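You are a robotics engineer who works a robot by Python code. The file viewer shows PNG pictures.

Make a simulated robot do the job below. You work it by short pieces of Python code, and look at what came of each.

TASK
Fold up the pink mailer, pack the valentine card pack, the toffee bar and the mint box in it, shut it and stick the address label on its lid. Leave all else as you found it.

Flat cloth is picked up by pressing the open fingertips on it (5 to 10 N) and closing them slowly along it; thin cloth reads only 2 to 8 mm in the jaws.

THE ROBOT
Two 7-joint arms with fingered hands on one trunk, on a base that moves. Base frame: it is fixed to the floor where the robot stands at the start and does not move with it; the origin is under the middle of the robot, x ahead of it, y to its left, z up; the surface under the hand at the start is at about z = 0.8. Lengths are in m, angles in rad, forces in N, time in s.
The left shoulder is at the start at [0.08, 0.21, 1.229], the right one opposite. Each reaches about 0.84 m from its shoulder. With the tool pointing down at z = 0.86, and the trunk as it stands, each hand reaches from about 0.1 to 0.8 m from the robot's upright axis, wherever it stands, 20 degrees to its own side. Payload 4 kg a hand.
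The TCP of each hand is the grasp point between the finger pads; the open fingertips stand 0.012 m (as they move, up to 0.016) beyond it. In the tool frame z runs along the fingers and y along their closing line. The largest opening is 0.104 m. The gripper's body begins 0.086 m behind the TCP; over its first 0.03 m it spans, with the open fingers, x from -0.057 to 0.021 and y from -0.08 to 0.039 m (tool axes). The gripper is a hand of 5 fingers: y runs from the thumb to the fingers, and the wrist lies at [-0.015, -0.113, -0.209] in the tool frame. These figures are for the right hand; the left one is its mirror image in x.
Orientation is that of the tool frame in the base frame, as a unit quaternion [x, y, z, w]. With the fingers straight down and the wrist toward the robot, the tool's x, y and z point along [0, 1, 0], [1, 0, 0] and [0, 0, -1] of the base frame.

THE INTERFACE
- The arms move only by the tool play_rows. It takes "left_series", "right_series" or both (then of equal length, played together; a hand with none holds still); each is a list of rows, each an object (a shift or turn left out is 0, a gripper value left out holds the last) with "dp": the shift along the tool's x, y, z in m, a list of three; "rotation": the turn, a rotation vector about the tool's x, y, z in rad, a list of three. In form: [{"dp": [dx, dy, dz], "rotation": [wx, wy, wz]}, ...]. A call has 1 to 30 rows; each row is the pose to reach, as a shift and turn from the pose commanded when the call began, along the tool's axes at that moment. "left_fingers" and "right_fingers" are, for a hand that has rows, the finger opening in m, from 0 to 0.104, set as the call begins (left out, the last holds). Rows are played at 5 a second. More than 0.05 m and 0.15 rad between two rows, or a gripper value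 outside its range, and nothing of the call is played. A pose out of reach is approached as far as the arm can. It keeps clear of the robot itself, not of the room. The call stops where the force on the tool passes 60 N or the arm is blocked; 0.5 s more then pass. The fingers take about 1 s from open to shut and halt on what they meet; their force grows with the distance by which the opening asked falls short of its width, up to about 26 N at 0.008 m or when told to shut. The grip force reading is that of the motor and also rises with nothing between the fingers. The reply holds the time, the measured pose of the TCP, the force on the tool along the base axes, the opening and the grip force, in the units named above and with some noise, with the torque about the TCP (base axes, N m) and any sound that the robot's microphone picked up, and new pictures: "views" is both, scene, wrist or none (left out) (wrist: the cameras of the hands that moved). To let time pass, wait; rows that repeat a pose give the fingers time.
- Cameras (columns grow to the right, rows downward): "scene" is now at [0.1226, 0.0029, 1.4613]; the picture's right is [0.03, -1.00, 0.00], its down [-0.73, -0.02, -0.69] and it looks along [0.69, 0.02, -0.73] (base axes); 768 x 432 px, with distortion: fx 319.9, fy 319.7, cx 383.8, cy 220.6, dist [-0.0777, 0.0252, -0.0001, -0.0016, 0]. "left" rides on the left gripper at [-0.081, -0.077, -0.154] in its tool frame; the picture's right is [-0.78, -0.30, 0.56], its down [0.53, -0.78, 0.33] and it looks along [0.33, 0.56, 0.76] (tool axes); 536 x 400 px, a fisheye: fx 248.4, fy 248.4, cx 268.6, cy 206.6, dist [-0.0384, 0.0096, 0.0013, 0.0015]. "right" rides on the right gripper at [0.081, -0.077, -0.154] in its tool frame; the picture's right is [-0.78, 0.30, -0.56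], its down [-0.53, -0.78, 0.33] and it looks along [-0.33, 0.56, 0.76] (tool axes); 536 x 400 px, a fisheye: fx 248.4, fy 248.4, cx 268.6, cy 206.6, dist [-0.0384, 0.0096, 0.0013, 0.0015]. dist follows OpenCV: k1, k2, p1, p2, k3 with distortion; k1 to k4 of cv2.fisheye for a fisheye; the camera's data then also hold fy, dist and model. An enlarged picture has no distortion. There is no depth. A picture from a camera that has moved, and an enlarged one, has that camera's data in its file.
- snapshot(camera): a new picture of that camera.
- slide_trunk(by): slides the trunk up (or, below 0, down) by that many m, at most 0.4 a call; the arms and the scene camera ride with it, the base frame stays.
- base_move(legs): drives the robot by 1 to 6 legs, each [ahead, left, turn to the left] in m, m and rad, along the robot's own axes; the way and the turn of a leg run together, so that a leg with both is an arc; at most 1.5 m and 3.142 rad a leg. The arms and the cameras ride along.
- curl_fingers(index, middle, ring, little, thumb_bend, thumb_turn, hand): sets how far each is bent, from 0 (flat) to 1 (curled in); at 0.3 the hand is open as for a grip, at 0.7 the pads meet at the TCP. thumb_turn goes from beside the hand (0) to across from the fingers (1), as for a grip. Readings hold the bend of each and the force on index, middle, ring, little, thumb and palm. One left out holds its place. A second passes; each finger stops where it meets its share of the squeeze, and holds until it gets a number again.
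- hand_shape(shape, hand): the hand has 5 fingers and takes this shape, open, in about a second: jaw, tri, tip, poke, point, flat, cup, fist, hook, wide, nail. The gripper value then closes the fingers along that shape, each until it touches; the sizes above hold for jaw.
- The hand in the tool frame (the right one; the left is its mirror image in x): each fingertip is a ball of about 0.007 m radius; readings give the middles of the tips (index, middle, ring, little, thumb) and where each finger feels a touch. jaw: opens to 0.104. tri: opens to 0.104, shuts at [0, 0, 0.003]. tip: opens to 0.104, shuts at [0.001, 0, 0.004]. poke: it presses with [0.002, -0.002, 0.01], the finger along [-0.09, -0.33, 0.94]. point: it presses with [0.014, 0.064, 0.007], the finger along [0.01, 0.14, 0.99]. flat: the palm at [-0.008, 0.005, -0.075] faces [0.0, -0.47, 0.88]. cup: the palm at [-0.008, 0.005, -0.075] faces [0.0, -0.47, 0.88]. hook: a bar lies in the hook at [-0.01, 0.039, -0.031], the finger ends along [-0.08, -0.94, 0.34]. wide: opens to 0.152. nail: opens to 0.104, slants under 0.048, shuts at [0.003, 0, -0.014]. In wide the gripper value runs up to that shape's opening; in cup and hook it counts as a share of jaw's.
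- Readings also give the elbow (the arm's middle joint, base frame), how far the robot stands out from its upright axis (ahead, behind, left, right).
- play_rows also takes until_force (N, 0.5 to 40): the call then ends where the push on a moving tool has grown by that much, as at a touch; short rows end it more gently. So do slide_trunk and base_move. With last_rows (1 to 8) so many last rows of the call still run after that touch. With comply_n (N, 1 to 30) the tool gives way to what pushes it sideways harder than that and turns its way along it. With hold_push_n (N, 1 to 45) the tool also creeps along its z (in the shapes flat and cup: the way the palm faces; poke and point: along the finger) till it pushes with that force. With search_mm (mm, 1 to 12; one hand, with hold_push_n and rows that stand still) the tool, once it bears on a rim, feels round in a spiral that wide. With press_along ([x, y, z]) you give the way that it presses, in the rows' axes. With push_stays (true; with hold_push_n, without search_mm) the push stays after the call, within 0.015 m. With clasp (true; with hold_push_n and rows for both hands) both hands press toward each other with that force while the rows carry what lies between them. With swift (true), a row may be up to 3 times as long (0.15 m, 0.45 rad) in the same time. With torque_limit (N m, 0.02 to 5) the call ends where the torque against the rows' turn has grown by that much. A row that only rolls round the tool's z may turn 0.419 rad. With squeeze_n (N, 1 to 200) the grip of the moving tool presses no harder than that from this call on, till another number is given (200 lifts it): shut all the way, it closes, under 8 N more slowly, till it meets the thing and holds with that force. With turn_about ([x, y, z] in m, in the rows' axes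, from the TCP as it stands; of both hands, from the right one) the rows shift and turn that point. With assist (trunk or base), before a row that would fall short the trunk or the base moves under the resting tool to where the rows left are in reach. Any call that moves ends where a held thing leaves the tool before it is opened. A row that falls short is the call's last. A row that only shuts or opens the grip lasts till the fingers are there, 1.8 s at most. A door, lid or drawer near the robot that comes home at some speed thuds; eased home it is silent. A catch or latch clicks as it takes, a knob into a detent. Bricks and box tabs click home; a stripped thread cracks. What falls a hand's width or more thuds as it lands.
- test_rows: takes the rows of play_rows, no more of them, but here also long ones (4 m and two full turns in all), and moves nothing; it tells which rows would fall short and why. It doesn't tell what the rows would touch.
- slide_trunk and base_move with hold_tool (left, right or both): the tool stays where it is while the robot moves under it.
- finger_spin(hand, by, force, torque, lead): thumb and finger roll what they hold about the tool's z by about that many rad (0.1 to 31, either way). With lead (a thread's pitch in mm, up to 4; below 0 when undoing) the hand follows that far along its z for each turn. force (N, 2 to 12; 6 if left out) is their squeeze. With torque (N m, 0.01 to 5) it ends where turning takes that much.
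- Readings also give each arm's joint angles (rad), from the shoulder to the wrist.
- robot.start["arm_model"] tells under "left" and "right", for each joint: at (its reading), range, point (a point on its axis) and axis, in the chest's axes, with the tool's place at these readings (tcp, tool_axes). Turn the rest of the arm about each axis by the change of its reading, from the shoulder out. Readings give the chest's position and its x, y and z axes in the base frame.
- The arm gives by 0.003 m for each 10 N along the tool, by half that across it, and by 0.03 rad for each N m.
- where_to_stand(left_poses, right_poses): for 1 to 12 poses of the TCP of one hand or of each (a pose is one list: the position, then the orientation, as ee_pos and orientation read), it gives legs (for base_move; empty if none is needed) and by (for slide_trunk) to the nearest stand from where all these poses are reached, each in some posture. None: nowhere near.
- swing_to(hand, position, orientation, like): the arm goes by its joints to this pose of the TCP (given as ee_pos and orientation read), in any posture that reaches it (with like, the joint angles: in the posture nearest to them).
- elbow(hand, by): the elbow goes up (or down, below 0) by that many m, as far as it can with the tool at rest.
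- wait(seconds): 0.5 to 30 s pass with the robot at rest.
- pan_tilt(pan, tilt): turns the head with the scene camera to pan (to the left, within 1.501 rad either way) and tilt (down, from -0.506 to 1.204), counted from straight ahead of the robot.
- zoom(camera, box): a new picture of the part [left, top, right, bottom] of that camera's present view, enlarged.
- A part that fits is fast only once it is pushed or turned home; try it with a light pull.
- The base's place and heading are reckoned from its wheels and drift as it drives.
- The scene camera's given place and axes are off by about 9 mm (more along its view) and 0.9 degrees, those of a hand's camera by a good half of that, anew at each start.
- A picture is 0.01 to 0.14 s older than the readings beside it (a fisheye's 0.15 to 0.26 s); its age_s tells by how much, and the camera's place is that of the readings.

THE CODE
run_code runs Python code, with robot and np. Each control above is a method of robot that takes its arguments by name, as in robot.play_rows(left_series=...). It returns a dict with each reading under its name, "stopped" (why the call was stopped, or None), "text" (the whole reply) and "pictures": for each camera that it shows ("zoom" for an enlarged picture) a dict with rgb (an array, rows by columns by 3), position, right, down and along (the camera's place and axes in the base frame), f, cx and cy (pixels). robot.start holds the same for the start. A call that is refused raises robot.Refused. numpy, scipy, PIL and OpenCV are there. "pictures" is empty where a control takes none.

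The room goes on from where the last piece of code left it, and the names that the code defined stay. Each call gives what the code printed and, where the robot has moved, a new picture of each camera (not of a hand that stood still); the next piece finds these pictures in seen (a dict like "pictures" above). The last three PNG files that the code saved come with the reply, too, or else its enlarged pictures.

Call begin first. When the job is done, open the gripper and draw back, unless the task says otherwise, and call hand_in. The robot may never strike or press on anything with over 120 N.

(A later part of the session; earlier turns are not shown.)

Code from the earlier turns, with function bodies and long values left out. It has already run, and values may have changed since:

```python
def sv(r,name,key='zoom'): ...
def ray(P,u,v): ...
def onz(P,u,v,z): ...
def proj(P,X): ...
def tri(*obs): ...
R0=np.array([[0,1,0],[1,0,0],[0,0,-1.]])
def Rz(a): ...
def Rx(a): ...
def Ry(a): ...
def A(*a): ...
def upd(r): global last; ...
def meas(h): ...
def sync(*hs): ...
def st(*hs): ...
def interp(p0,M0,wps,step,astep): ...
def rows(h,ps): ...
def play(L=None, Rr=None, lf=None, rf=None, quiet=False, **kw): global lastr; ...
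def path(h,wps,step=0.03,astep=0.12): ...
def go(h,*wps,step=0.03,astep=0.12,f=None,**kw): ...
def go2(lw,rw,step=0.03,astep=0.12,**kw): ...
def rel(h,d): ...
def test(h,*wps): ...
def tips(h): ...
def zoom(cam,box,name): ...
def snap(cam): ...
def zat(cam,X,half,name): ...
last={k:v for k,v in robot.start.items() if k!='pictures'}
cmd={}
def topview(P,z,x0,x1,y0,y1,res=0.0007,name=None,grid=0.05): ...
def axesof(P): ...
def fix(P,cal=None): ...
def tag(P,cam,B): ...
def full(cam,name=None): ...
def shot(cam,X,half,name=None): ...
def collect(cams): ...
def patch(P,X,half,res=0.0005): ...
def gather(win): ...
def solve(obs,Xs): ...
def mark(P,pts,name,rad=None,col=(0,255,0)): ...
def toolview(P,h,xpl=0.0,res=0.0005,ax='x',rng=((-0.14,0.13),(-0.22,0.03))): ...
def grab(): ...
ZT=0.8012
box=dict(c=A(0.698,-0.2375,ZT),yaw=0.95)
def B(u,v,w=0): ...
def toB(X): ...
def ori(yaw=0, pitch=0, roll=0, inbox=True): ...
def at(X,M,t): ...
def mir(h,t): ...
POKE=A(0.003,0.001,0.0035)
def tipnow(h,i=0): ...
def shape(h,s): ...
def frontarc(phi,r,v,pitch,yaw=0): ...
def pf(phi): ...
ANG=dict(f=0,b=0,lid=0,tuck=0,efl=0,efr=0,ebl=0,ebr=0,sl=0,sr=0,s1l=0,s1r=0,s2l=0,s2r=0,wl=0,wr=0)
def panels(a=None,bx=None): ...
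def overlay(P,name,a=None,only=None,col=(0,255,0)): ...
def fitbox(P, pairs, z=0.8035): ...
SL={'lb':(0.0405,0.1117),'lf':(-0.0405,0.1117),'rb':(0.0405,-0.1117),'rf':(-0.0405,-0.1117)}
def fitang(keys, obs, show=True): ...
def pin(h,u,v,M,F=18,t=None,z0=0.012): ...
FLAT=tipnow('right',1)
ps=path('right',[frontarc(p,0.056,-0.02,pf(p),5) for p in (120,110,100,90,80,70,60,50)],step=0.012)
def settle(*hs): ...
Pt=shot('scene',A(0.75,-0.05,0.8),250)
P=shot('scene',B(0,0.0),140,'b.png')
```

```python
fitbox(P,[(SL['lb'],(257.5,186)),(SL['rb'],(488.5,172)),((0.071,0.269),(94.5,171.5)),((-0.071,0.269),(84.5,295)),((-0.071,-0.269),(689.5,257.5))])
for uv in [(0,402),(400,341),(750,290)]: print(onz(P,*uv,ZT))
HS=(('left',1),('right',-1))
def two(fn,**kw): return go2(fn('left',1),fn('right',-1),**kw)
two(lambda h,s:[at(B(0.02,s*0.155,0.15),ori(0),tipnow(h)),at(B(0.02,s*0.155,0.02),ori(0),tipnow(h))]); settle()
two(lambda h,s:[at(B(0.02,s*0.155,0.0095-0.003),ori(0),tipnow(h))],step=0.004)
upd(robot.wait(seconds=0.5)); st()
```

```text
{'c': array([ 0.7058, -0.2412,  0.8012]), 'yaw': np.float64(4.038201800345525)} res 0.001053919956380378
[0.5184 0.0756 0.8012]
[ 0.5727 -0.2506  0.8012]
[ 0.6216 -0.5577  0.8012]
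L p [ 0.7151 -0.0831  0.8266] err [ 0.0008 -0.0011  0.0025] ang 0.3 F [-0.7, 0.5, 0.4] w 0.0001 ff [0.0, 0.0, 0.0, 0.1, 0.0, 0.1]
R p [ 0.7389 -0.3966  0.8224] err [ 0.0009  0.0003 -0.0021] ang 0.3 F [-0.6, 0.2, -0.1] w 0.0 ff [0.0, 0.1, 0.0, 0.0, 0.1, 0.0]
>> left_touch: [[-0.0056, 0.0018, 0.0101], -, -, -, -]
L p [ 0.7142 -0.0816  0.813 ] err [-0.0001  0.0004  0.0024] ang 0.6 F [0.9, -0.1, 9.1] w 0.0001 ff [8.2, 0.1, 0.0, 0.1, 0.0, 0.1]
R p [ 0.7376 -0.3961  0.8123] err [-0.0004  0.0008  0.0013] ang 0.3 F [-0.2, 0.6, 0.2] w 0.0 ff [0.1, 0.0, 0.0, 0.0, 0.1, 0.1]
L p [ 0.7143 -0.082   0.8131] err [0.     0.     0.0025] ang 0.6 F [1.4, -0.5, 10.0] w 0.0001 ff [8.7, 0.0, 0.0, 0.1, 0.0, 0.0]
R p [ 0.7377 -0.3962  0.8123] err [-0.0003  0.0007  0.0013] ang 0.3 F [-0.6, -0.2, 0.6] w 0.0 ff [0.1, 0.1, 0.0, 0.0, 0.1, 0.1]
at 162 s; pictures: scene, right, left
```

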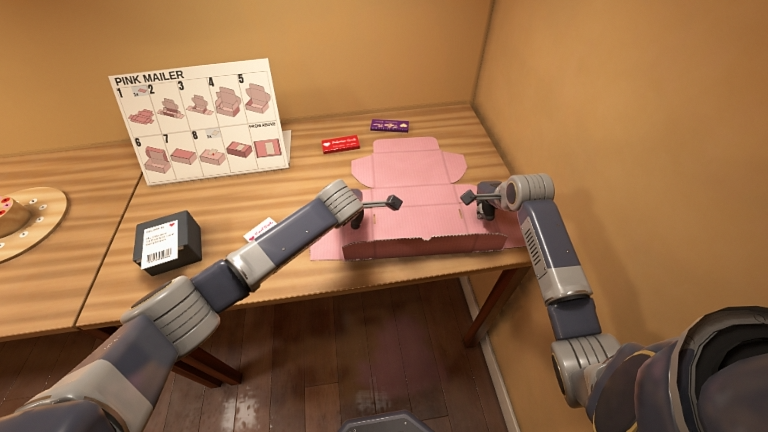

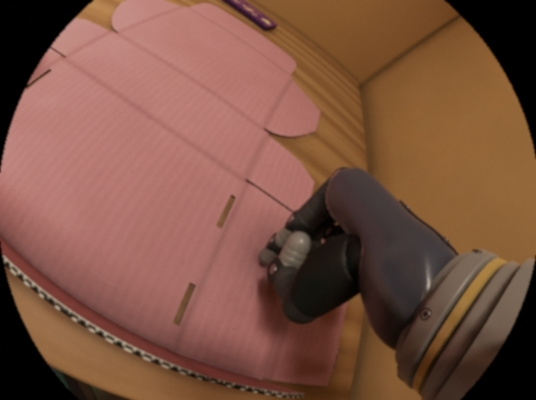

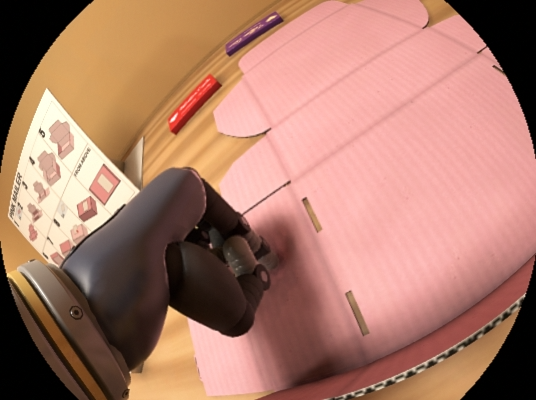

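```python
print(toB(tips('left')[0]),toB(tips('right')[0]))
play(L=[cmd['left']]*6,Rr=[cmd['right']]*6,hold_push_n=6); st()
def dragrows(c1,yaw1,hs=('left','right'),n=16):
    out={}
    for h in hs:
        p,M=cmd[h]; out[h]=[]
        for i in range(1,n+1):
            f=i/n; D=Rz((yaw1-box['yaw'])*f); c=box['c']+(c1-box['c'])*f
            out[h].append((c+D@(p-box['c']),D@M))
    return out
c1=A(0.613,-0.187,ZT); d=dragrows(c1,9.0)
play(L=d['left'],Rr=d['right'],hold_push_n=6); st()
box.update(c=c1,yaw=9.0)
two(lambda h,s:[rel(h,[0,0,0.04])]); settle()
two(lambda h,s:[rel(h,[0,0,0.10]),B(-0.05,s*0.25,0.2)]); settle()
P=shot('scene',B(0.03,0.0),150,'b.png'); overlay(P,'a.png')
```

```text
[0.0189 0.1562 0.0094] [ 0.0197 -0.1543  0.0078]
>> left_mean force: [-0.07, -1.54, 6.61] | left_touch: [[-0.0051, 0.0026, 0.0111], -, -, -, -] | right_mean force: [0.35, 0.09, 5.24] | right_touch: [[0.0052, 0.0036, 0.0111], -, -, -, -]
L p [ 0.7137 -0.0809  0.8137] err [0. 0. 0.] ang 0.0 F [-0.8, -1.6, 5.4] w 0.0001 ff [5.4, 0.0, 0.1, 0.1, 0.1, 0.0]
R p [ 0.7372 -0.3961  0.8123] err [0. 0. 0.] ang 0.0 F [0.1, 0.7, 6.5] w 0.0 ff [6.1, 0.1, 0.1, 0.0, 0.1, 0.0]
>> left_touch: [[-0.0043, 0.008, 0.0116], -, -, -, -] | right_touch: [[0.004, 0.0029, 0.0095], -, -, -, -]
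L p [ 0.6084 -0.0274  0.815 ] err [0. 0. 0.] ang 0.0 F [1.4, -1.5, 4.1] w 0.0001 ff [4.4, 0.0, 0.0, 0.0, 0.4, 0.0]
R p [ 0.6586 -0.3408  0.8127] err [0. 0. 0.] ang 0.0 F [1.2, -1.3, 8.0] w 0.0 ff [8.3, 0.0, 0.0, 0.1, 0.1, 0.1]
L p [ 0.6072 -0.0282  0.8525] err [-0.0012 -0.0008 -0.0025] ang 0.5 F [-0.7, -0.1, 0.6] w 0.0001 ff [0.0, 0.1, 0.0, 0.1, 0.0, 0.0]
R p [ 0.6585 -0.3398  0.8498] err [-0.0001  0.001  -0.0029] ang 0.4 F [-0.2, -0.4, -0.1] w 0.0 ff [0.0, 0.1, 0.0, 0.0, 0.0, 0.0]
L p [0.5239 0.0516 1.0002] err [-0.0006 -0.0005 -0.001 ] ang 0.3 F [0.5, -0.3, 0.2] w 0.0001 ff [0.1, 0.1, 0.0, 0.1, 0.1, 0.0]
R p [ 0.602  -0.4414  1.0024] err [-0.0007  0.0003  0.0012] ang 0.2 F [0.4, 0.3, -0.4] w 0.0 ff [0.1, 0.1, 0.0, 0.1, 0.0, 0.1]
at 172 s; pictures: scene, right, left, b.png, a.png
```

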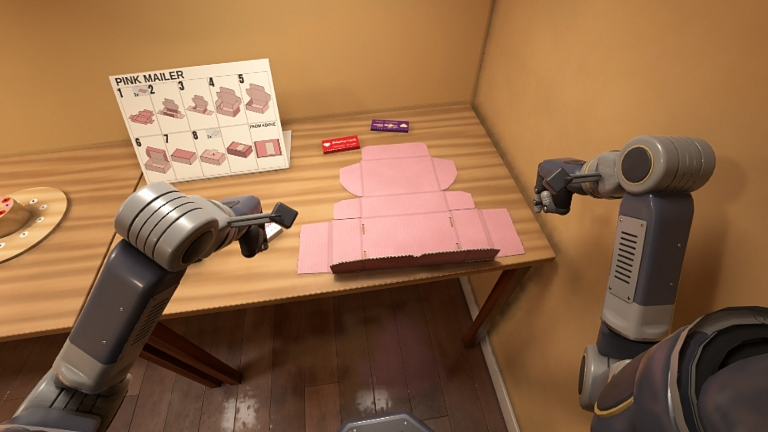

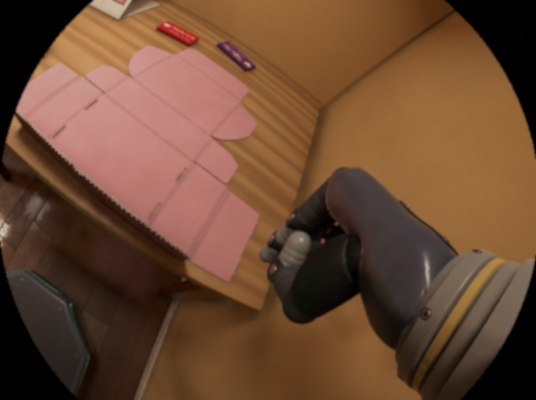

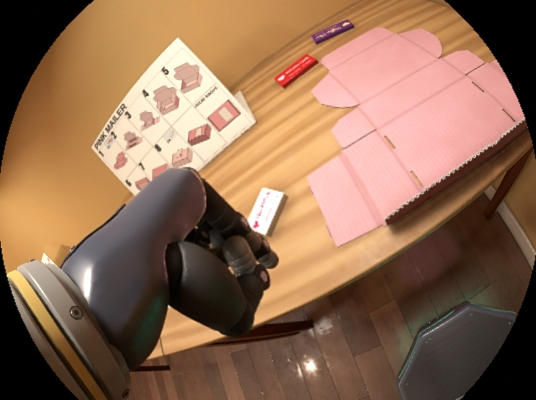

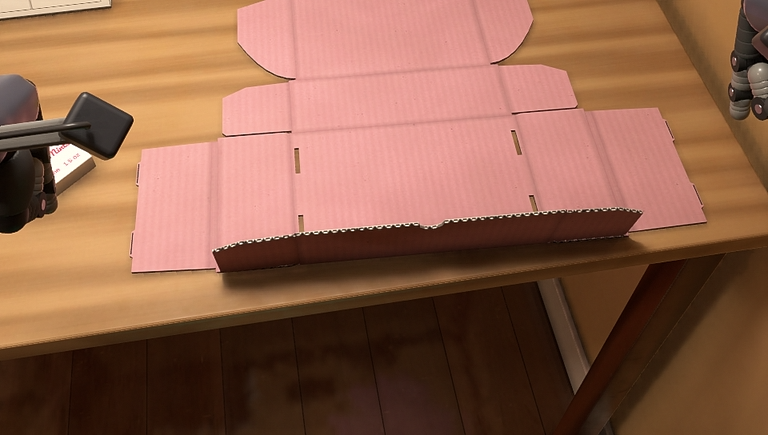

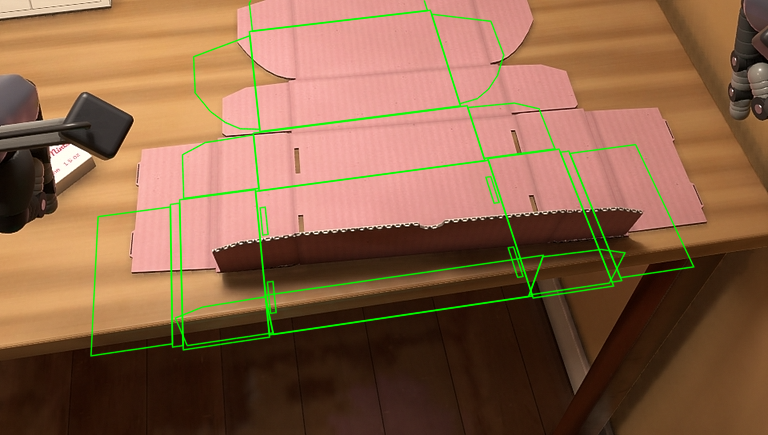

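```python
fitbox(P,[(SL['lb'],(297.5,160.5)),(SL['rb'],(517,142)),((0.071,0.269),(141.5,149)),((-0.071,0.269),(131.5,271)),((-0.071,-0.269),(706.5,222.5)),((0.071,-0.269),(657,108.5))])
shape('left','flat'); shape('right','flat')
two(lambda h,s:[at(B(0.035,s*0.155,0.15),ori(0,-10),tipnow(h,1)),at(B(0.035,s*0.155,0.02),ori(0,-10),tipnow(h,1))]); settle()
two(lambda h,s:[at(B(0.035,s*0.155,0.009),ori(0,-10),tipnow(h,1))],step=0.004)
def down(h): return (cmd[h][1].T@A(0,0,-1)).tolist()
play(L=[cmd['left']]*6,Rr=[cmd['right']]*6,hold_push_n=4,press_along=down('right')); st()
print(toB(tips('left')),toB(tips('right')))
```

```text
{'c': array([ 0.6763, -0.2141,  0.8012]), 'yaw': np.float64(5.380532885611175)} res 0.0011688140301286953
L p [ 0.5926 -0.077   0.8219] err [0.0018 0.0013 0.0016] ang 0.2 F [-0.1, 0.1, 0.4] w 0.0001 ff [0.0, 0.0, 0.1, 0.0, 0.0, 0.0]
R p [ 0.6161 -0.3641  0.821 ] err [-0.0015 -0.      0.    ] ang 0.3 F [0.3, -0.5, -1.0] w 0.0 ff [0.0, 0.0, 0.1, 0.0, 0.0, 0.0]
>> left_touch: [-, [0.0108, 0.108, -0.0142], -, -, -]
L p [ 0.59   -0.0782  0.8069] err [-0.0008  0.0001 -0.0024] ang 0.1 F [-0.2, 0.8, 0.7] w 0.0001 ff [0.1, 0.6, 0.0, 0.0, 0.1, 0.0]
R p [ 0.6185 -0.3649  0.8108] err [ 0.0009 -0.0008  0.0008] ang 0.3 F [-0.2, 0.4, -0.1] w 0.0 ff [0.0, 0.0, 0.1, 0.0, 0.0, 0.0]
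>> left_mean force: [-0.07, 0.12, 2.28] | left_touch: [-, [0.0103, 0.1086, -0.0146], -, -, -] | right_mean force: [-0.45, -0.1, 1.49] | right_touch: [-, [-0.0112, 0.1082, -0.0146], [-0.0323, 0.0939, -0.0133], -, -]
L p [ 0.5914 -0.078   0.8049] err [0. 0. 0.] ang 0.0 F [0.3, 0.0, 2.4] w 0.0001 ff [0.0, 3.1, 0.0, 0.0, 0.1, 0.0]
R p [ 0.6189 -0.3649  0.8058] err [0. 0. 0.] ang 0.0 F [0.9, -0.9, 3.6] w 0.0 ff [0.0, 2.6, 0.7, 0.1, 0.0, 0.0]
[[ 0.0242  0.1313  0.0094]
 [ 0.0369  0.1533  0.0066]
 [ 0.0286  0.1752  0.0121]
 [ 0.0088  0.1982  0.0276]
 [-0.0081  0.1035  0.0411]] [[ 0.0232 -0.134   0.0102]
 [ 0.0375 -0.1557  0.0078]
 [ 0.0241 -0.1772  0.0075]
 [ 0.009  -0.1997  0.0279]
 [-0.0084 -0.105   0.041 ]]
at 182 s; pictures: scene, right, left
```

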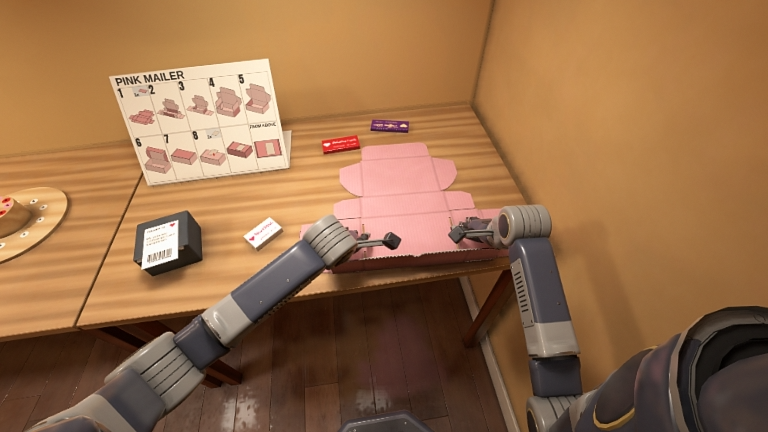

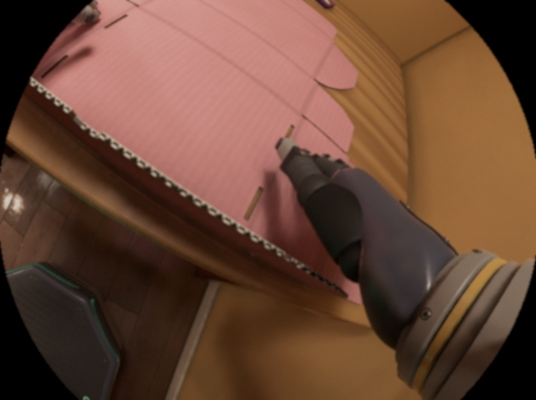

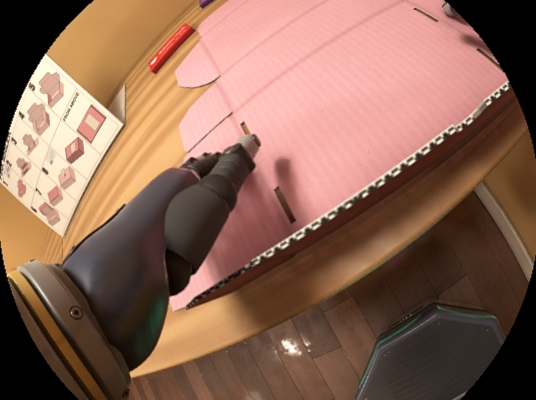

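```python
d=dragrows(c1,9.0,n=14)
play(L=d['left'],Rr=d['right'],hold_push_n=5,press_along=down('right')); st()
box.update(c=c1,yaw=9.0)
two(lambda h,s:[rel(h,[0,0,0.04])]); settle()
two(lambda h,s:[rel(h,[0,0,0.10]),B(-0.08,s*0.28,0.2)]); settle()
P=shot('scene',B(0.03,0.0),160,'b.png'); overlay(P,'a.png')
```

```text
>> left_touch: [-, [0.0111, 0.1072, -0.0149], -, -, -] | right_touch: [-, [-0.0116, 0.1068, -0.0147], -, -, -]
L p [ 0.521  -0.056   0.8056] err [0. 0. 0.] ang 0.0 F [1.2, -0.9, 4.5] w 0.0001 ff [0.0, 4.9, 0.1, 0.0, 0.0, 0.0]
R p [ 0.5677 -0.3409  0.8045] err [0. 0. 0.] ang 0.0 F [1.8, -0.8, 4.3] w 0.0 ff [0.1, 4.9, 0.1, 0.1, 0.0, 0.0]
L p [ 0.5186 -0.0566  0.8422] err [-0.0024 -0.0006 -0.0034] ang 1.4 F [-0.3, -1.1, -0.7] w 0.0001 ff [0.0, 0.0, 0.1, 0.0, 0.0, 0.1]
R p [ 0.5662 -0.3398  0.8437] err [-0.0015  0.0011 -0.0008] ang 1.3 F [0.1, -0.5, 0.5] w 0.0 ff [0.1, 0.1, 0.0, 0.0, 0.0, 0.0]
L p [0.4907 0.0776 1.0002] err [ 0.0005  0.0006 -0.001 ] ang 0.0 F [0.1, 0.2, -0.4] w 0.0001 ff [0.1, 0.0, 0.0, 0.0, 0.0, 0.1]
R p [ 0.5793 -0.4766  0.9982] err [ 0.0015 -0.0005 -0.003 ] ang 0.1 F [0.1, -0.5, -0.2] w 0.0 ff [0.0, 0.0, 0.0, 0.1, 0.0, 0.1]
at 189 s; pictures: scene, right, left, b.png, a.png
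```

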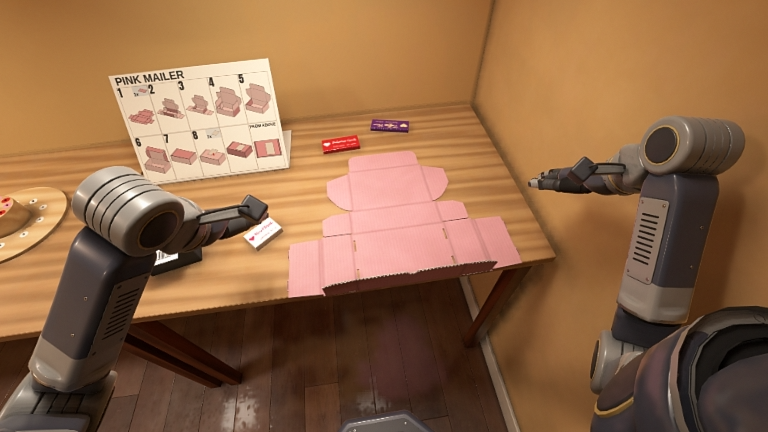

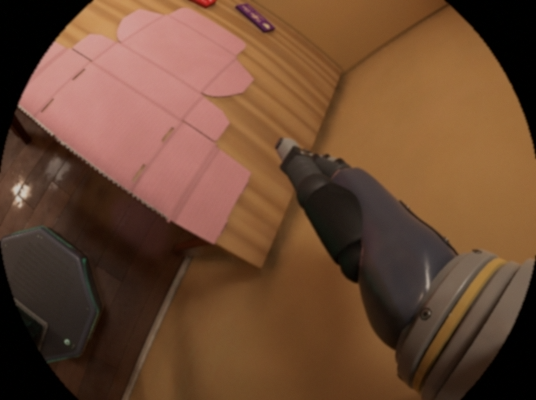

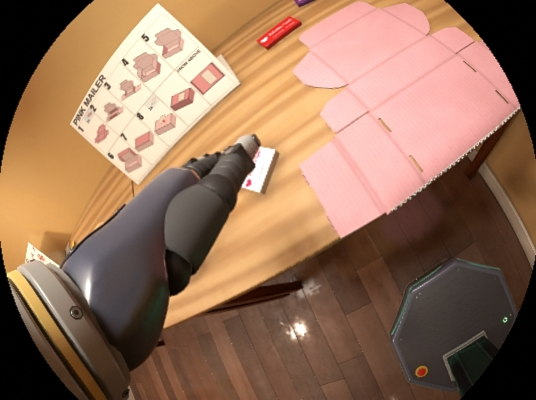

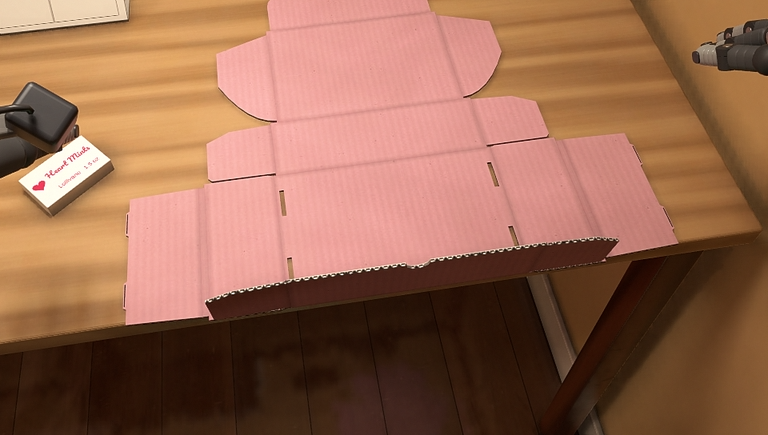

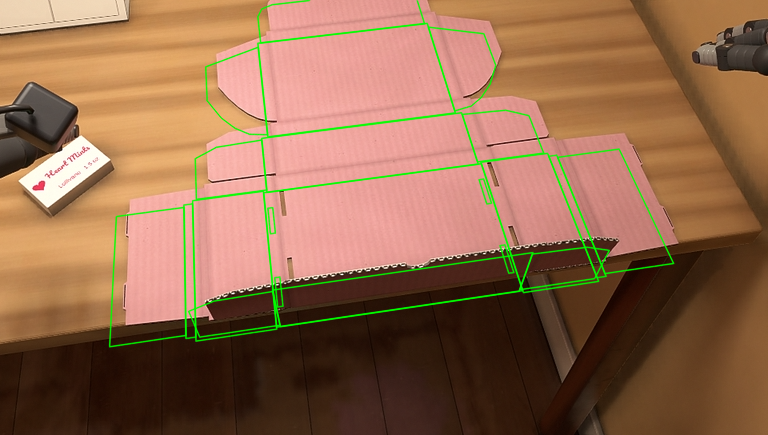

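```python
def fit6(P,pts):
    keys=[SL['lb'],SL['rb'],(0.071,0.269),(-0.071,0.269),(-0.071,-0.269),(0.071,-0.269)]
    fitbox(P,[(k,p) for k,p in zip(keys,pts) if p is not None])
fit6(P,[(283,203),(492.5,174),(130.5,199),(125,324),(678,243),(625.5,133.5)])
two(lambda h,s:[at(B(0.035,s*0.155,0.15),ori(0,-10),tipnow(h,1)),at(B(0.035,s*0.155,0.02),ori(0,-10),tipnow(h,1))]); settle()
two(lambda h,s:[at(B(0.035,s*0.155,0.007),ori(0,-10),tipnow(h,1))],step=0.004,quiet=True)
play(L=[cmd['left']]*8,Rr=[cmd['right']]*8,hold_push_n=5,press_along=down('right')); st()
c2=A(0.605,-0.185,ZT); d=dragrows(c2,9.2,n=12)
play(L=d['left'],Rr=d['right'],hold_push_n=5,press_along=down('right')); st()
box.update(c=c1,yaw=9.0)
two(lambda h,s:[rel(h,[0,0,0.04])]); settle()
two(lambda h,s:[rel(h,[0,0,0.10]),B(-0.08,s*0.24,0.2)]); settle()
P=shot('scene',B(0.03,0.0),160,'b.png'); overlay(P,'a.png')
```

```text
{'c': array([ 0.6337, -0.1978,  0.8012]), 'yaw': np.float64(9.020674275175482)} res 0.000837141088082749
L p [ 0.5408 -0.0668  0.8217] err [0.0009 0.0002 0.0006] ang 0.2 F [0.1, 0.4, -0.4] w 0.0001 ff [0.0, 0.0, 0.0, 0.0, 0.1, 0.0]
R p [ 0.5812 -0.3517  0.8218] err [-0.0026 -0.0003  0.0021] ang 0.3 F [-0.1, 0.0, 0.2] w 0.0 ff [0.0, 0.0, 0.1, 0.0, 0.0, 0.0]
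L p [ 0.5397 -0.0655  0.8078] err [-0.0002  0.0015 -0.0003] ang 0.4 F [0.4, -0.8, 2.1] w 0.0001 ff [0.0, 1.1, 0.0, 0.0, 0.1, 0.0]
R p [ 0.5855 -0.3504  0.8077] err [0.0017 0.001  0.001 ] ang 0.4 F [-0.6, 0.4, 1.1] w 0.0 ff [0.1, 1.2, 0.1, 0.1, 0.1, 0.0]
>> left_mean force: [-1.19, -0.09, 3.31] | left_touch: [-, [0.0109, 0.1079, -0.0146], -, -, -] | right_mean force: [-0.85, -0.01, 3.38] | right_touch: [-, [-0.0112, 0.1081, -0.0153], -, -, -]
L p [ 0.5401 -0.066   0.8041] err [0. 0. 0.] ang 0.0 F [-1.8, -0.3, 4.5] w 0.0001 ff [0.1, 4.6, 0.0, 0.0, 0.0, 0.1]
R p [ 0.5861 -0.3493  0.8044] err [0. 0. 0.] ang 0.0 F [0.1, 0.3, 4.2] w 0.0 ff [0.0, 4.6, 0.0, 0.0, 0.0, 0.1]
>> left_touch: [-, [0.0103, 0.1067, -0.0153], -, -, -] | right_touch: [-, [-0.0111, 0.1071, -0.0151], -, -, -]
L p [ 0.5123 -0.0546  0.804 ] err [0. 0. 0.] ang 0.0 F [2.4, -1.6, 5.2] w 0.0001 ff [0.1, 5.2, 0.0, 0.1, 0.1, 0.1]
R p [ 0.5596 -0.339   0.805 ] err [0. 0. 0.] ang 0.0 F [2.0, -0.6, 6.3] w 0.0 ff [0.1, 6.1, 0.0, 0.1, 0.0, 0.0]
L p [ 0.5123 -0.0534  0.8418] err [ 0.      0.0012 -0.0022] ang 1.2 F [0.5, -0.9, 0.0] w 0.0001 ff [0.0, 0.0, 0.0, 0.0, 0.0, 0.1]
R p [ 0.5589 -0.338   0.8417] err [-0.0007  0.001  -0.0033] ang 1.3 F [0.6, -0.9, 0.2] w 0.0 ff [0.0, 0.1, 0.0, 0.1, 0.0, 0.0]
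L p [0.4967 0.0365 1.002 ] err [ 0.0003 -0.001   0.0008] ang 0.1 F [0.6, 0.2, -0.1] w 0.0001 ff [0.0, 0.1, 0.0, 0.1, 0.0, 0.0]
R p [ 0.5681 -0.4374  1.0033] err [-0.0034 -0.0008  0.0021] ang 0.0 F [-0.1, -0.2, 0.5] w 0.0 ff [0.0, 0.0, 0.1, 0.0, 0.0, 0.0]
at 204 s; pictures: scene, right, left, b.png, a.png
```

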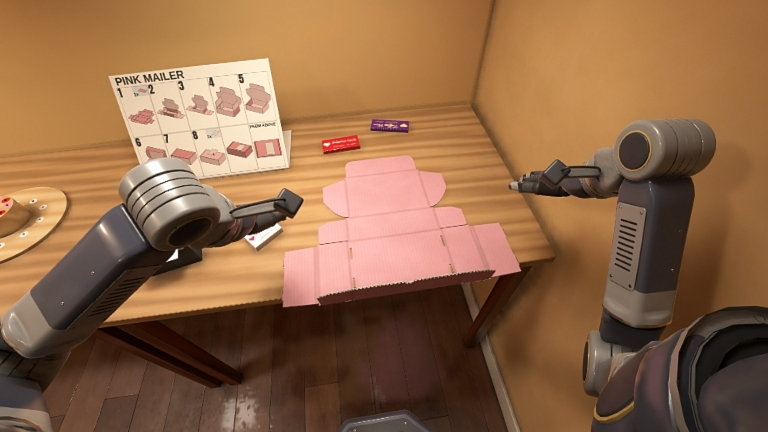

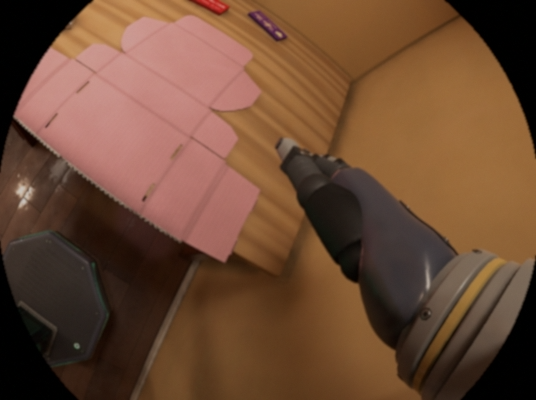

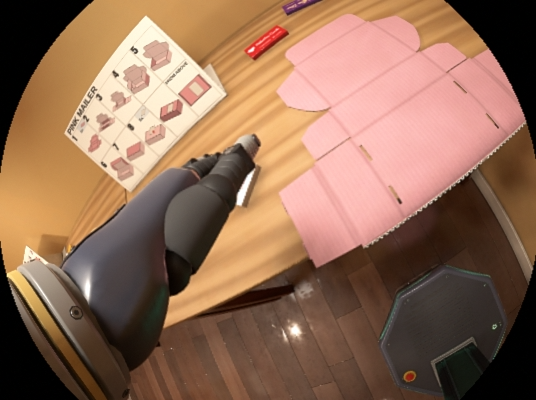

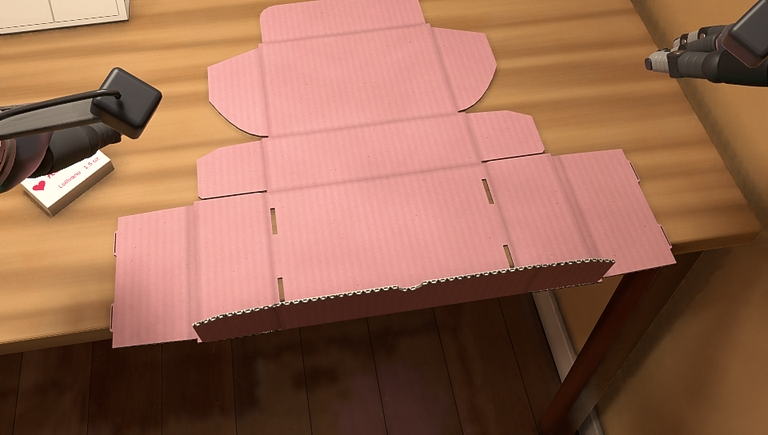

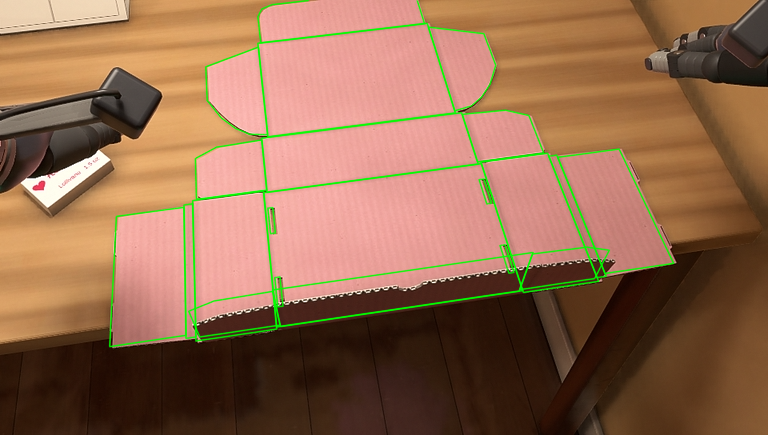

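```python
fit6(P,[(274,221),(488,191),(119,217.5),(112.5,347.5),(675,263.5),(622.5,149.5)])
def edgeang(P,key,uv,rng,L=None):
    # angle of panel key at which its far edge passes through pixel uv
    best=[]
    for a in np.arange(*rng,0.25):
        pts=panels({key:a})[key][1]; q=proj(P,np.linspace(pts[1],pts[2],200)); best.append((np.linalg.norm(q-A(*uv),axis=1).min(),a))
    return min(best)
Pa=shot('scene',B(-0.076,0,0.06),50,'a.png')
upd(robot.wait(seconds=20))
Pb=shot('scene',B(-0.076,0,0.06),50,'b.png')
print(edgeang(P,'f',(380,289),(60,100)))
```

```text
{'c': array([ 0.6113, -0.1901,  0.8012]), 'yaw': np.float64(9.058418153340389)} res 0.0019492518254321523
(np.float64(0.6483620570165153), np.float64(80.75))
at 224 s; pictures: scene, a.png, b.png
```

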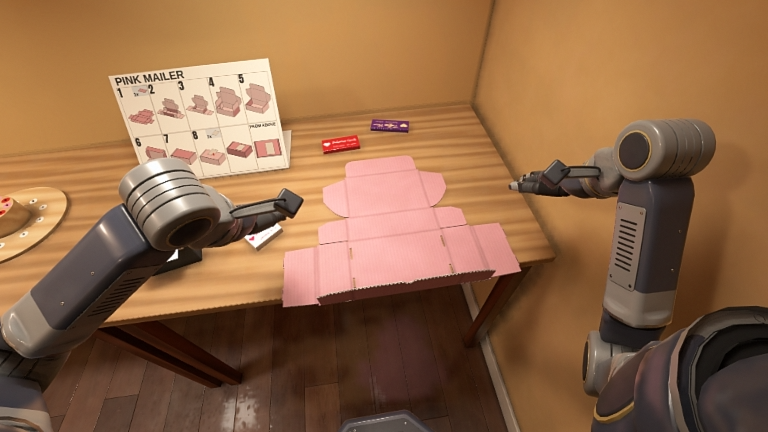

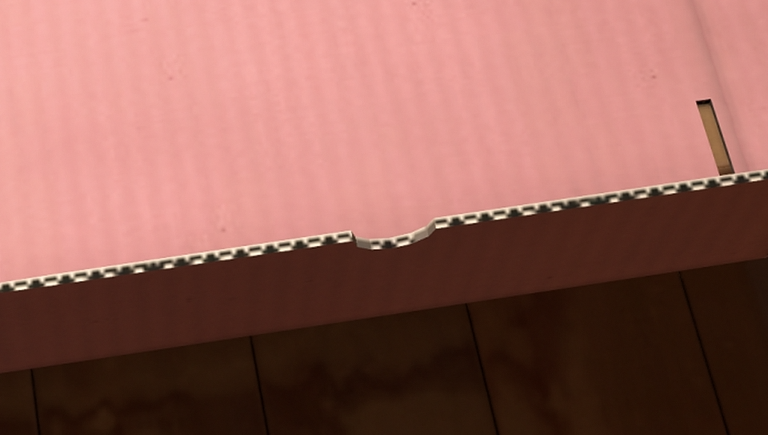

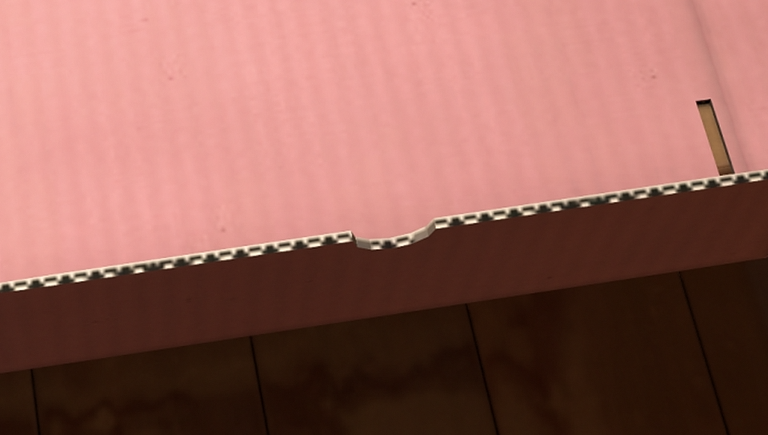

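```python
keep=dict(box)
box.update(c=c1,yaw=9.0); Q=shot('scene',B(0.03,0.0),150)
box.update(c=A(0.6763,-0.2141,ZT),yaw=5.38); print('t172',edgeang(Q,'f',(410,226),(60,110)))
box.update(c=A(0.6337,-0.1978,ZT),yaw=9.02); print('t189',edgeang(P,'f',(390,266),(60,110)))
box.update(c=A(0.7034,-0.2402,ZT),yaw=3.8); Q=shot('scene',B(0.0,0.0),140)
box.update(c=A(0.7058,-0.2412,ZT),yaw=4.04); print('t155',edgeang(Q,'f',(370,236),(60,110)))
box.update(keep); print(edgeang(Pb,'f',(330,239),(60,110)))
import os; print(os.listdir('.')[:20])
```

```text
t172 (np.float64(0.6230145476683192), np.float64(79.0))
t189 (np.float64(0.48046391229404795), np.float64(80.25))
t155 (np.float64(0.3474703944854129), np.float64(89.75))
(np.float64(1.6733346401995817), np.float64(80.5))
['now.json', '.link', 't.png', '.new', 'a.png', '.mark', 'c.png', 'z0.png', '.shown', 'z1.png', 'printed.txt', 'pics', 'z2.png', 'b.png']
at 224 s; pictures: 325_zoom.png, 327_zoom.png
```

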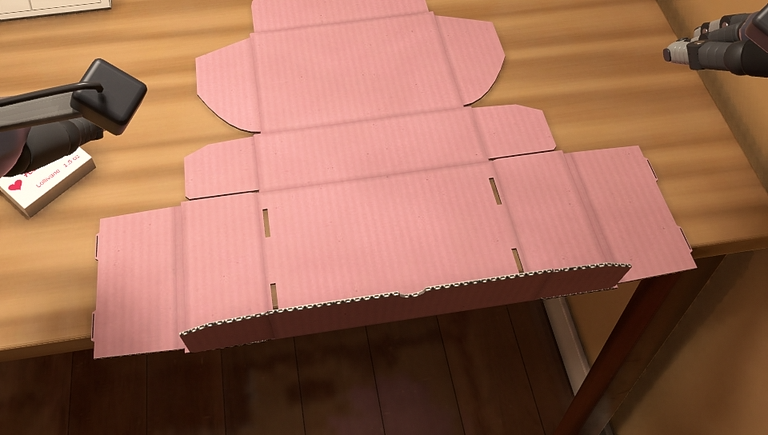

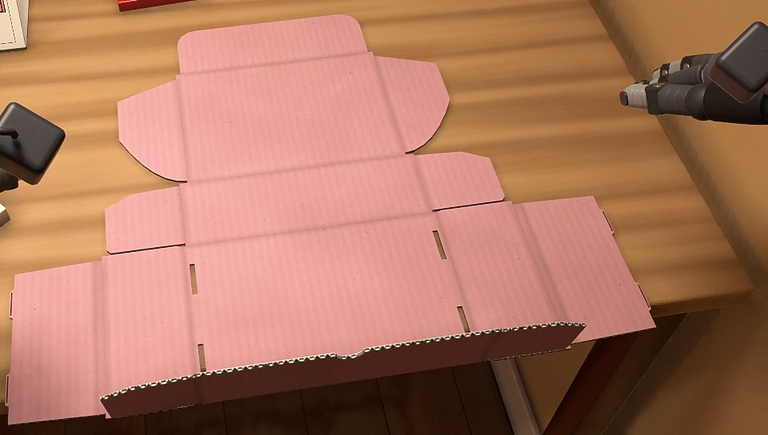

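```python
ANG['f']=80.5
shape('left','poke')
Ml=ori(-85,0,-28)
test('left',at(B(0.106,0,0.12),Ml,tipnow('left')),at(B(0.106,0,0.01),Ml,tipnow('left')))
def basearc(phi,r,v,pitch,yaw=0):
    a=np.radians(phi); d=A(-np.cos(a),0,np.sin(a)); n=A(-np.sin(a),0,-np.cos(a))
    return at(B(*(A(0.076,v,0.0013)+r*d+0.0085*n)),ori(yaw,pitch),FLAT)
FLAT=tipnow('right',1)
test('right',at(B(-0.16,-0.05,0.15),ori(5,20),FLAT),at(B(-0.16,-0.02,-0.025),ori(5,30),FLAT),basearc(-6,0.138,0,30,5),basearc(30,0.138,0,25,5),basearc(55,0.138,0,20,5))
```

```text
left hand would fall short: row 1, 2 (row 1: joint 4 at its end (1 is at the shoulder); short by 0.039 m and 0.192 rad; no clear posture reaches the last pose from here; it does with the base 0.1 m ahead and 0.0 to the left and the trunk moved by -0.3; with assist the robot looks for a place from which the rows are in reach)
left fingertips at the last pose, as now bent (base frame): [[0.714, -0.172, 0.811], [0.746, -0.16, 0.85], [0.762, -0.152, 0.85], [0.775, -0.147, 0.849], [0.73, -0.164, 0.852]]
right hand would fall short: row 1, 2 (row 1: the arm would meet the robot's body; short by 0.133 m and 0.262 rad; another posture of the arm reaches the last pose; with assist the robot looks for a place from which the rows are in reach)
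right fingertips at the last pose, as now bent (base frame): [[0.583, -0.173, 0.906], [0.601, -0.19, 0.911], [0.598, -0.214, 0.912], [0.578, -0.242, 0.915], [0.534, -0.155, 0.919]]
at 225 s; pictures: scene
```

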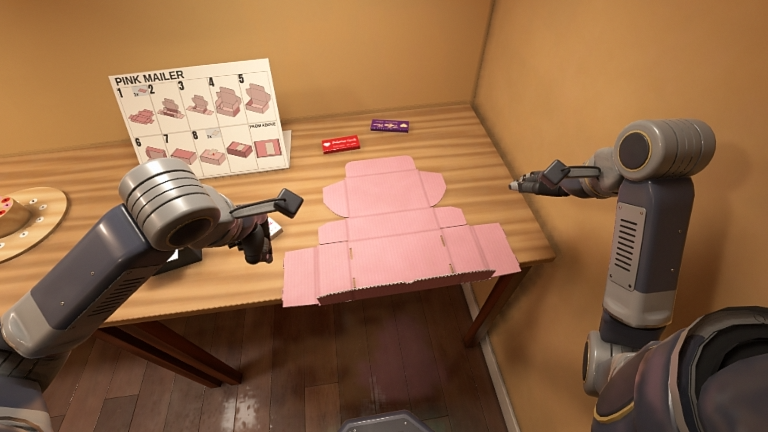

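```python
lib5=r'''
def seg(a,b,ra,rb=None,n=None):
    a=A(*a);b=A(*b);rb=ra if rb is None else rb; n=n or max(2,int(np.linalg.norm(b-a)/0.006)+1)
    return [(*(a+(b-a)*t),ra+(rb-ra)*t) for t in np.linspace(0,1,n)]
def chain(pts,rs):
    o=[]
    for i in range(len(pts)-1): o+=seg(pts[i],pts[i+1],rs[i],rs[i+1])
    return o
FX=[0.008,-0.010,-0.027,-0.043]
def handmodel(s):
    m={}
    m['palm']=sum([seg((x*0.7-0.005,-0.04,-0.122),(x,0.028,-0.085),0.02,0.011) for x in FX],[])
    m['wrist']=seg((-0.015,-0.058,-0.138),(-0.015,-0.113,-0.209),0.032,0.048)
    m['cam']=[(0.085,-0.084,-0.163,0.022)]+seg((0.02,-0.105,-0.195),(0.085,-0.084,-0.163),0.008)
    fr=[0.009,0.0085,0.008,0.007]; tr=[0.014,0.012,0.009,0.008]
    def fin(i,pip,dip,tip):
        x=FX[i]; return chain([(x,0.031,-0.082),((x+tip[0])/2,*pip),(tip[0],*dip),tip],fr)
    curl=lambda i,k=0:fin(i,(0.033-0.01*k,-0.032-0.004*i),(0.008-0.008*k,-0.03-0.005*i),(FX[i],-0.005,-0.047-0.005*i))
    T0=(0.004,-0.028,-0.10)
    if s=='poke':
        m['index']=fin(0,(0.016,-0.037),(0.008,-0.013),(0.003,0.001,0.0035)); m['others']=curl(1)+curl(2)+curl(3)
        m['thumb']=chain([T0,(0.004,-0.044,-0.055),(0.005,-0.021,-0.029),(0.005,-0.003,-0.041)],tr)
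    if s=='point':
        m['index']=fin(0,(0.054,-0.043),(0.062,-0.018),(0.0136,0.0627,0.001)); m['others']=curl(1,1)+curl(2,1)+curl(3,1)
        m['thumb']=chain([T0,(0.012,-0.018,-0.055),(0.016,0.010,-0.03),(0.0185,0.031,-0.0275)],tr)
    if s in('flat','flat1'):
        tp=[(0.0123,0.096,-0.024),(-0.0104,0.1065,-0.02),(-0.033,0.097,-0.024),(-0.055,0.076,-0.036)]
        F=[chain([(FX[i],0.031,-0.082),(A(FX[i],0.031,-0.082)+A(*tp[i]))/2+A(0,0.003,-0.004),tp[i]],[0.009,0.0085,0.007]) for i in range(4)]
        m['index']=F[0]; m['others']=F[1]+F[2]+F[3] if s=='flat' else curl(1,1)+curl(2,1)+curl(3,1)
        m['thumb']=chain([T0,(0.03,0.008,-0.078),(0.042,0.034,-0.06),(0.0405,0.0556,-0.0467)],tr)
    if isinstance(s,float):
        k=s/0.104; L=lambda a,b:tuple(A(*a)*(1-k)+A(*b)*k)
        tp=[L((0.006,0.007,0.004),(0.006,0.059,0.003)),L((-0.011,0.007,0.004),(-0.011,0.059,0.004)),L((-0.027,0.008,0),(-0.028,0.06,0)),L((-0.042,0.01,-0.012),(-0.043,0.057,-0.019))]
        F=[fin(i,L((0.033,-0.036),(0.06,-0.041)),L((0.021,-0.012+tp[i][2]-0.004),(0.063,-0.014+tp[i][2]-0.004)),tp[i]) for i in range(4)]
        m['index']=F[0]; m['others']=F[1]+F[2]+F[3]
        m['thumb']=chain([T0,L((0.002,-0.025,-0.052),(0.002,-0.04,-0.053)),L((0,-0.016,-0.017),(0,-0.053,-0.02)),L((0,-0.008,0.003),(0,-0.06,0.002))],tr)
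    return {k:np.array(v) for k,v in m.items()}
def spheres(h,s,pose):
    p,M=pose; return {k:(p+(v[:,:3]*mir(h,(1,1,1)))@M.T,v[:,3]) for k,v in handmodel(s).items()}
def polydist(X,fr,pts):
    O,M=fr; L=(X-O)@M; Q=((pts-O)@M)[:,:2]; n=len(Q); d=np.full(len(X),9.); sg=[]
    for i in range(n):
        a,b=Q[i],Q[(i+1)%n]; t=np.clip((L[:,:2]-a)@(b-a)/((b-a)@(b-a)),0,1); d=np.minimum(d,np.linalg.norm(L[:,:2]-a-t[:,None]*(b-a),axis=1))
        sg.append((b-a)[0]*(L[:,1]-a[1])-(b-a)[1]*(L[:,0]-a[0]))
    sg=np.array(sg); ins=(sg>=0).all(0)|(sg<=0).all(0); d[ins]=0
    return np.hypot(d,L[:,2])-0.0013
def clear(h,s,pose,a=None,lim=0.012,pn=None,other=None):
    pn=pn or panels(a); out=[]; S=spheres(h,s,pose)
    for k,(X,r) in S.items():
        for n,(fr,pts) in pn.items():
            if n.startswith('slot'): continue
            d=(polydist(X,fr,pts)-r).min()
            if d<lim: out.append((round(d*1000),k,n))
        e=(X[:,0]-(0.561-0.16*(X[:,1]+0.2)))*0.987; dz=np.maximum(X[:,2]-ZT,0)+np.maximum(ZT-0.03-X[:,2],0)
        d=(np.hypot(np.maximum(-e,0),dz)-r).min()
        if d<lim: out.append((round(d*1000),k,'table'))
        if other:
            for n,(Y,q) in spheres('left' if h=='right' else 'right',*other).items():
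                d=(np.linalg.norm(X[:,None]-Y[None],axis=2)-r[:,None]-q[None]).min()
                if d<lim+0.015: out.append((round(d*1000),k,'other '+n))
    return ' '.join('%s/%s:%d'%(k,n,d) for d,k,n in sorted(out))
def tilted(phi):
    pn=panels(dict(b=0)); H=B(0.076,0,0.0013); D=Rz(box['yaw'])@Ry(phi)@Rz(-box['yaw']); out={}
    for n,((O,M),pts) in pn.items():
        out[n]=((O,M),pts) if n in('b','ebl','ebr','lid','tuck','wl','wr') else ((H+D@(O-H),D@M),H+(pts-H)@D.T)
    return out
'''
exec(lib5)
for yaw,roll in ((85,28),(85,20),(95,15),(100,10)):
    ps=at(B(0.106,0,0.0095),ori(yaw,0,roll),POKE); print(yaw,roll,clear('right','poke',ps,pn=tilted(55),lim=0.03))
    test('right',at(B(0.106,0,0.13),ori(yaw,0,roll),POKE),ps)
FL=mir('left',FLAT)
def basearc(phi,r,v,pitch,yaw=0):
    a=np.radians(phi); d=A(-np.cos(a),0,np.sin(a)); n=A(-np.sin(a),0,-np.cos(a))
    return at(B(*(A(0.076,v,0.0013)+r*d+0.0085*n)),ori(yaw,pitch),FL)
for phi,pt in ((-6,30),(20,28),(55,20)): print(clear('left','flat',basearc(phi,0.138,0,pt,-35),pn=tilted(max(phi,0))))
test('left',at(B(-0.15,0.1,0.15),ori(-35,20),FL),at(B(-0.12,0.04,-0.025),ori(-35,30),FL),basearc(-6,0.138,0,30,-35),basearc(30,0.138,0,25,-35),basearc(55,0.138,0,20,-35))
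```

```text
85 28 index/b:0 index/table:2 others/lid:19 others/table:21 index/base:23 others/b:23 thumb/b:28
right hand would fall short: row 1, 2 (row 1: joint 4 at its end (1 is at the shoulder); short by 0.023 m and 0.105 rad; no clear posture reaches the last pose from here; it does with the base 0.1 m ahead and 0.0 to the left and the trunk moved by -0.15; it does with the tool turned by [0.035, -0.524, 0.0] rad about the base axes; with assist the robot looks for a place from which the rows are in reach)
right fingertips at the last pose, as now bent (base frame): [[0.713, -0.08, 0.836], [0.731, -0.065, 0.826], [0.754, -0.071, 0.819], [0.78, -0.092, 0.819], [0.703, -0.117, 0.873]]
85 20 index/b:0 index/table:2 cam/f:18 index/base:23 others/lid:27 others/b:29 thumb/b:29 cam/efr:30 others/table:30
right hand would fall short: row 2 (row 2: joint 4 at its end (1 is at the shoulder); short by 0.121 m and 0.0 rad; the last pose is in reach with the trunk moved by -0.15 m; with assist the robot looks for a place from which the rows are in reach)
right fingertips at the last pose, as now bent (base frame): [[0.71, -0.08, 0.836], [0.729, -0.065, 0.829], [0.752, -0.071, 0.825], [0.779, -0.092, 0.828], [0.695, -0.118, 0.871]]
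95 15 index/b:0 index/table:2 cam/f:16 index/base:23 cam/efr:25 thumb/b:30
right hand would fall short: row 2 (row 2: joint 4 at its end (1 is at the shoulder); short by 0.12 m and 0.0 rad; the last pose is in reach with the trunk moved by -0.15 m; with assist the robot looks for a place from which the rows are in reach)
right fingertips at the last pose, as now bent (base frame): [[0.692, -0.083, 0.836], [0.708, -0.065, 0.831], [0.733, -0.067, 0.828], [0.762, -0.083, 0.834], [0.681, -0.123, 0.869]]
100 10 index/b:0 index/table:2 cam/f:7 cam/efr:15 index/base:23
right hand would fall short: row 2 (row 2: joint 4 at its end (1 is at the shoulder); short by 0.08 m and 0.0 rad; the last pose is in reach with the trunk moved by -0.1 m; with assist the robot looks for a place from which the rows are in reach)
right fingertips at the last pose, as now bent (base frame): [[0.683, -0.086, 0.836], [0.698, -0.066, 0.832], [0.722, -0.066, 0.832], [0.752, -0.08, 0.84], [0.672, -0.128, 0.867]]
others/table:-3 others/base:5 others/f:5
others/base:-3 others/f:-2 index/base:9 index/f:9
others/base:-5 others/f:1
left hand would fall short: row 1, 2, 3 (row 1: joint 3 at its end (1 is at the shoulder); short by 0.031 m and 0.122 rad; another posture of the arm reaches the last pose; with assist the robot looks for a place from which the rows are in reach)
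left fingertips at the last pose, as now bent (base frame): [[0.513, -0.162, 0.854], [0.499, -0.143, 0.9], [0.5, -0.125, 0.906], [0.503, -0.113, 0.911], [0.495, -0.157, 0.894]]
at 225 s; pictures: scene
```

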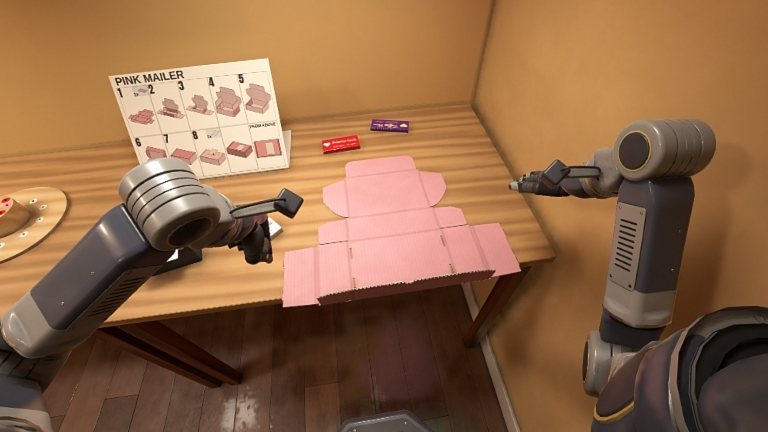

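```python
shape('left','flat'); shape('right','poke')
go2([(B(-0.1,0.25,0.29),ori(-20,20))],[(B(0.0,-0.15,0.33),ori(30,15))])
upd(robot.slide_trunk(by=-0.14)); settle(); st(); print(last['left_elbow'],last['right_elbow'])
FL=tipnow('left',1)
Mr=ori(88,0,17)
test('right',at(B(0.106,0,0.13),Mr,POKE),at(B(0.106,0,0.0095),Mr,POKE))
for yw in (-20,-35):
  test('left',at(B(-0.13,0.12,0.15),ori(yw,20),FL),at(B(-0.11,0.03,-0.025),ori(yw,30),FL),basearc(-6,0.141,0,30,yw),basearc(30,0.138,0,25,yw),basearc(55,0.138,0,20,yw))
```

```text
L p [0.4742 0.0417 1.0929] err [0.001  0.0007 0.0017] ang 0.3 F [0.1, 0.1, -0.1] w 0.0 ff [0.0, 0.1, 0.0, 0.0, 0.0, 0.0]
R p [ 0.6347 -0.3373  1.1325] err [-0.0002  0.0009  0.0013] ang 0.1 F [0.7, -0.5, -0.3] w 0.0 ff [0.0, 0.0, 0.0, 0.1, 0.1, 0.0]
L p [0.4739 0.0424 0.9524] err [0. 0. 0.] ang 0.0 F [-0.1, 0.1, 0.6] w 0.0 ff [0.0, 0.0, 0.0, 0.0, 0.1, 0.0]
R p [ 0.6348 -0.3377  0.9924] err [0. 0. 0.] ang 0.0 F [0.1, 0.2, -0.5] w 0.0 ff [0.0, 0.0, 0.1, 0.0, 0.1, 0.0]
[0.2012, 0.3177, 0.9424] [0.3826, -0.5346, 0.9109]
every row is in reach
right fingertips at the last pose, as now bent (base frame): [[0.716, -0.172, 0.811], [0.742, -0.174, 0.856], [0.76, -0.174, 0.859], [0.775, -0.175, 0.862], [0.726, -0.175, 0.854]]
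left hand would fall short: row 1, 2, 3, 4, 5 (row 1: the arm would meet the robot's body; short by 0.173 m and 0.0 rad; another posture of the arm reaches the last pose; with assist the robot looks for a place from which the rows are in reach)
left fingertips at the last pose, as now bent (base frame): [[0.585, -0.212, 0.911], [0.6, -0.192, 0.911], [0.596, -0.169, 0.912], [0.576, -0.143, 0.916], [0.536, -0.232, 0.919]]
left hand would fall short: row 1, 2, 3, 4, 5 (row 1: the arm would meet the robot's body; short by 0.152 m and 0.262 rad; another posture of the arm reaches the last pose; with assist the robot looks for a place from which the rows are in reach)
left fingertips at the last pose, as now bent (base frame): [[0.581, -0.207, 0.911], [0.6, -0.192, 0.911], [0.602, -0.169, 0.912], [0.589, -0.138, 0.915], [0.528, -0.214, 0.919]]
at 232 s; pictures: scene, right, left
```

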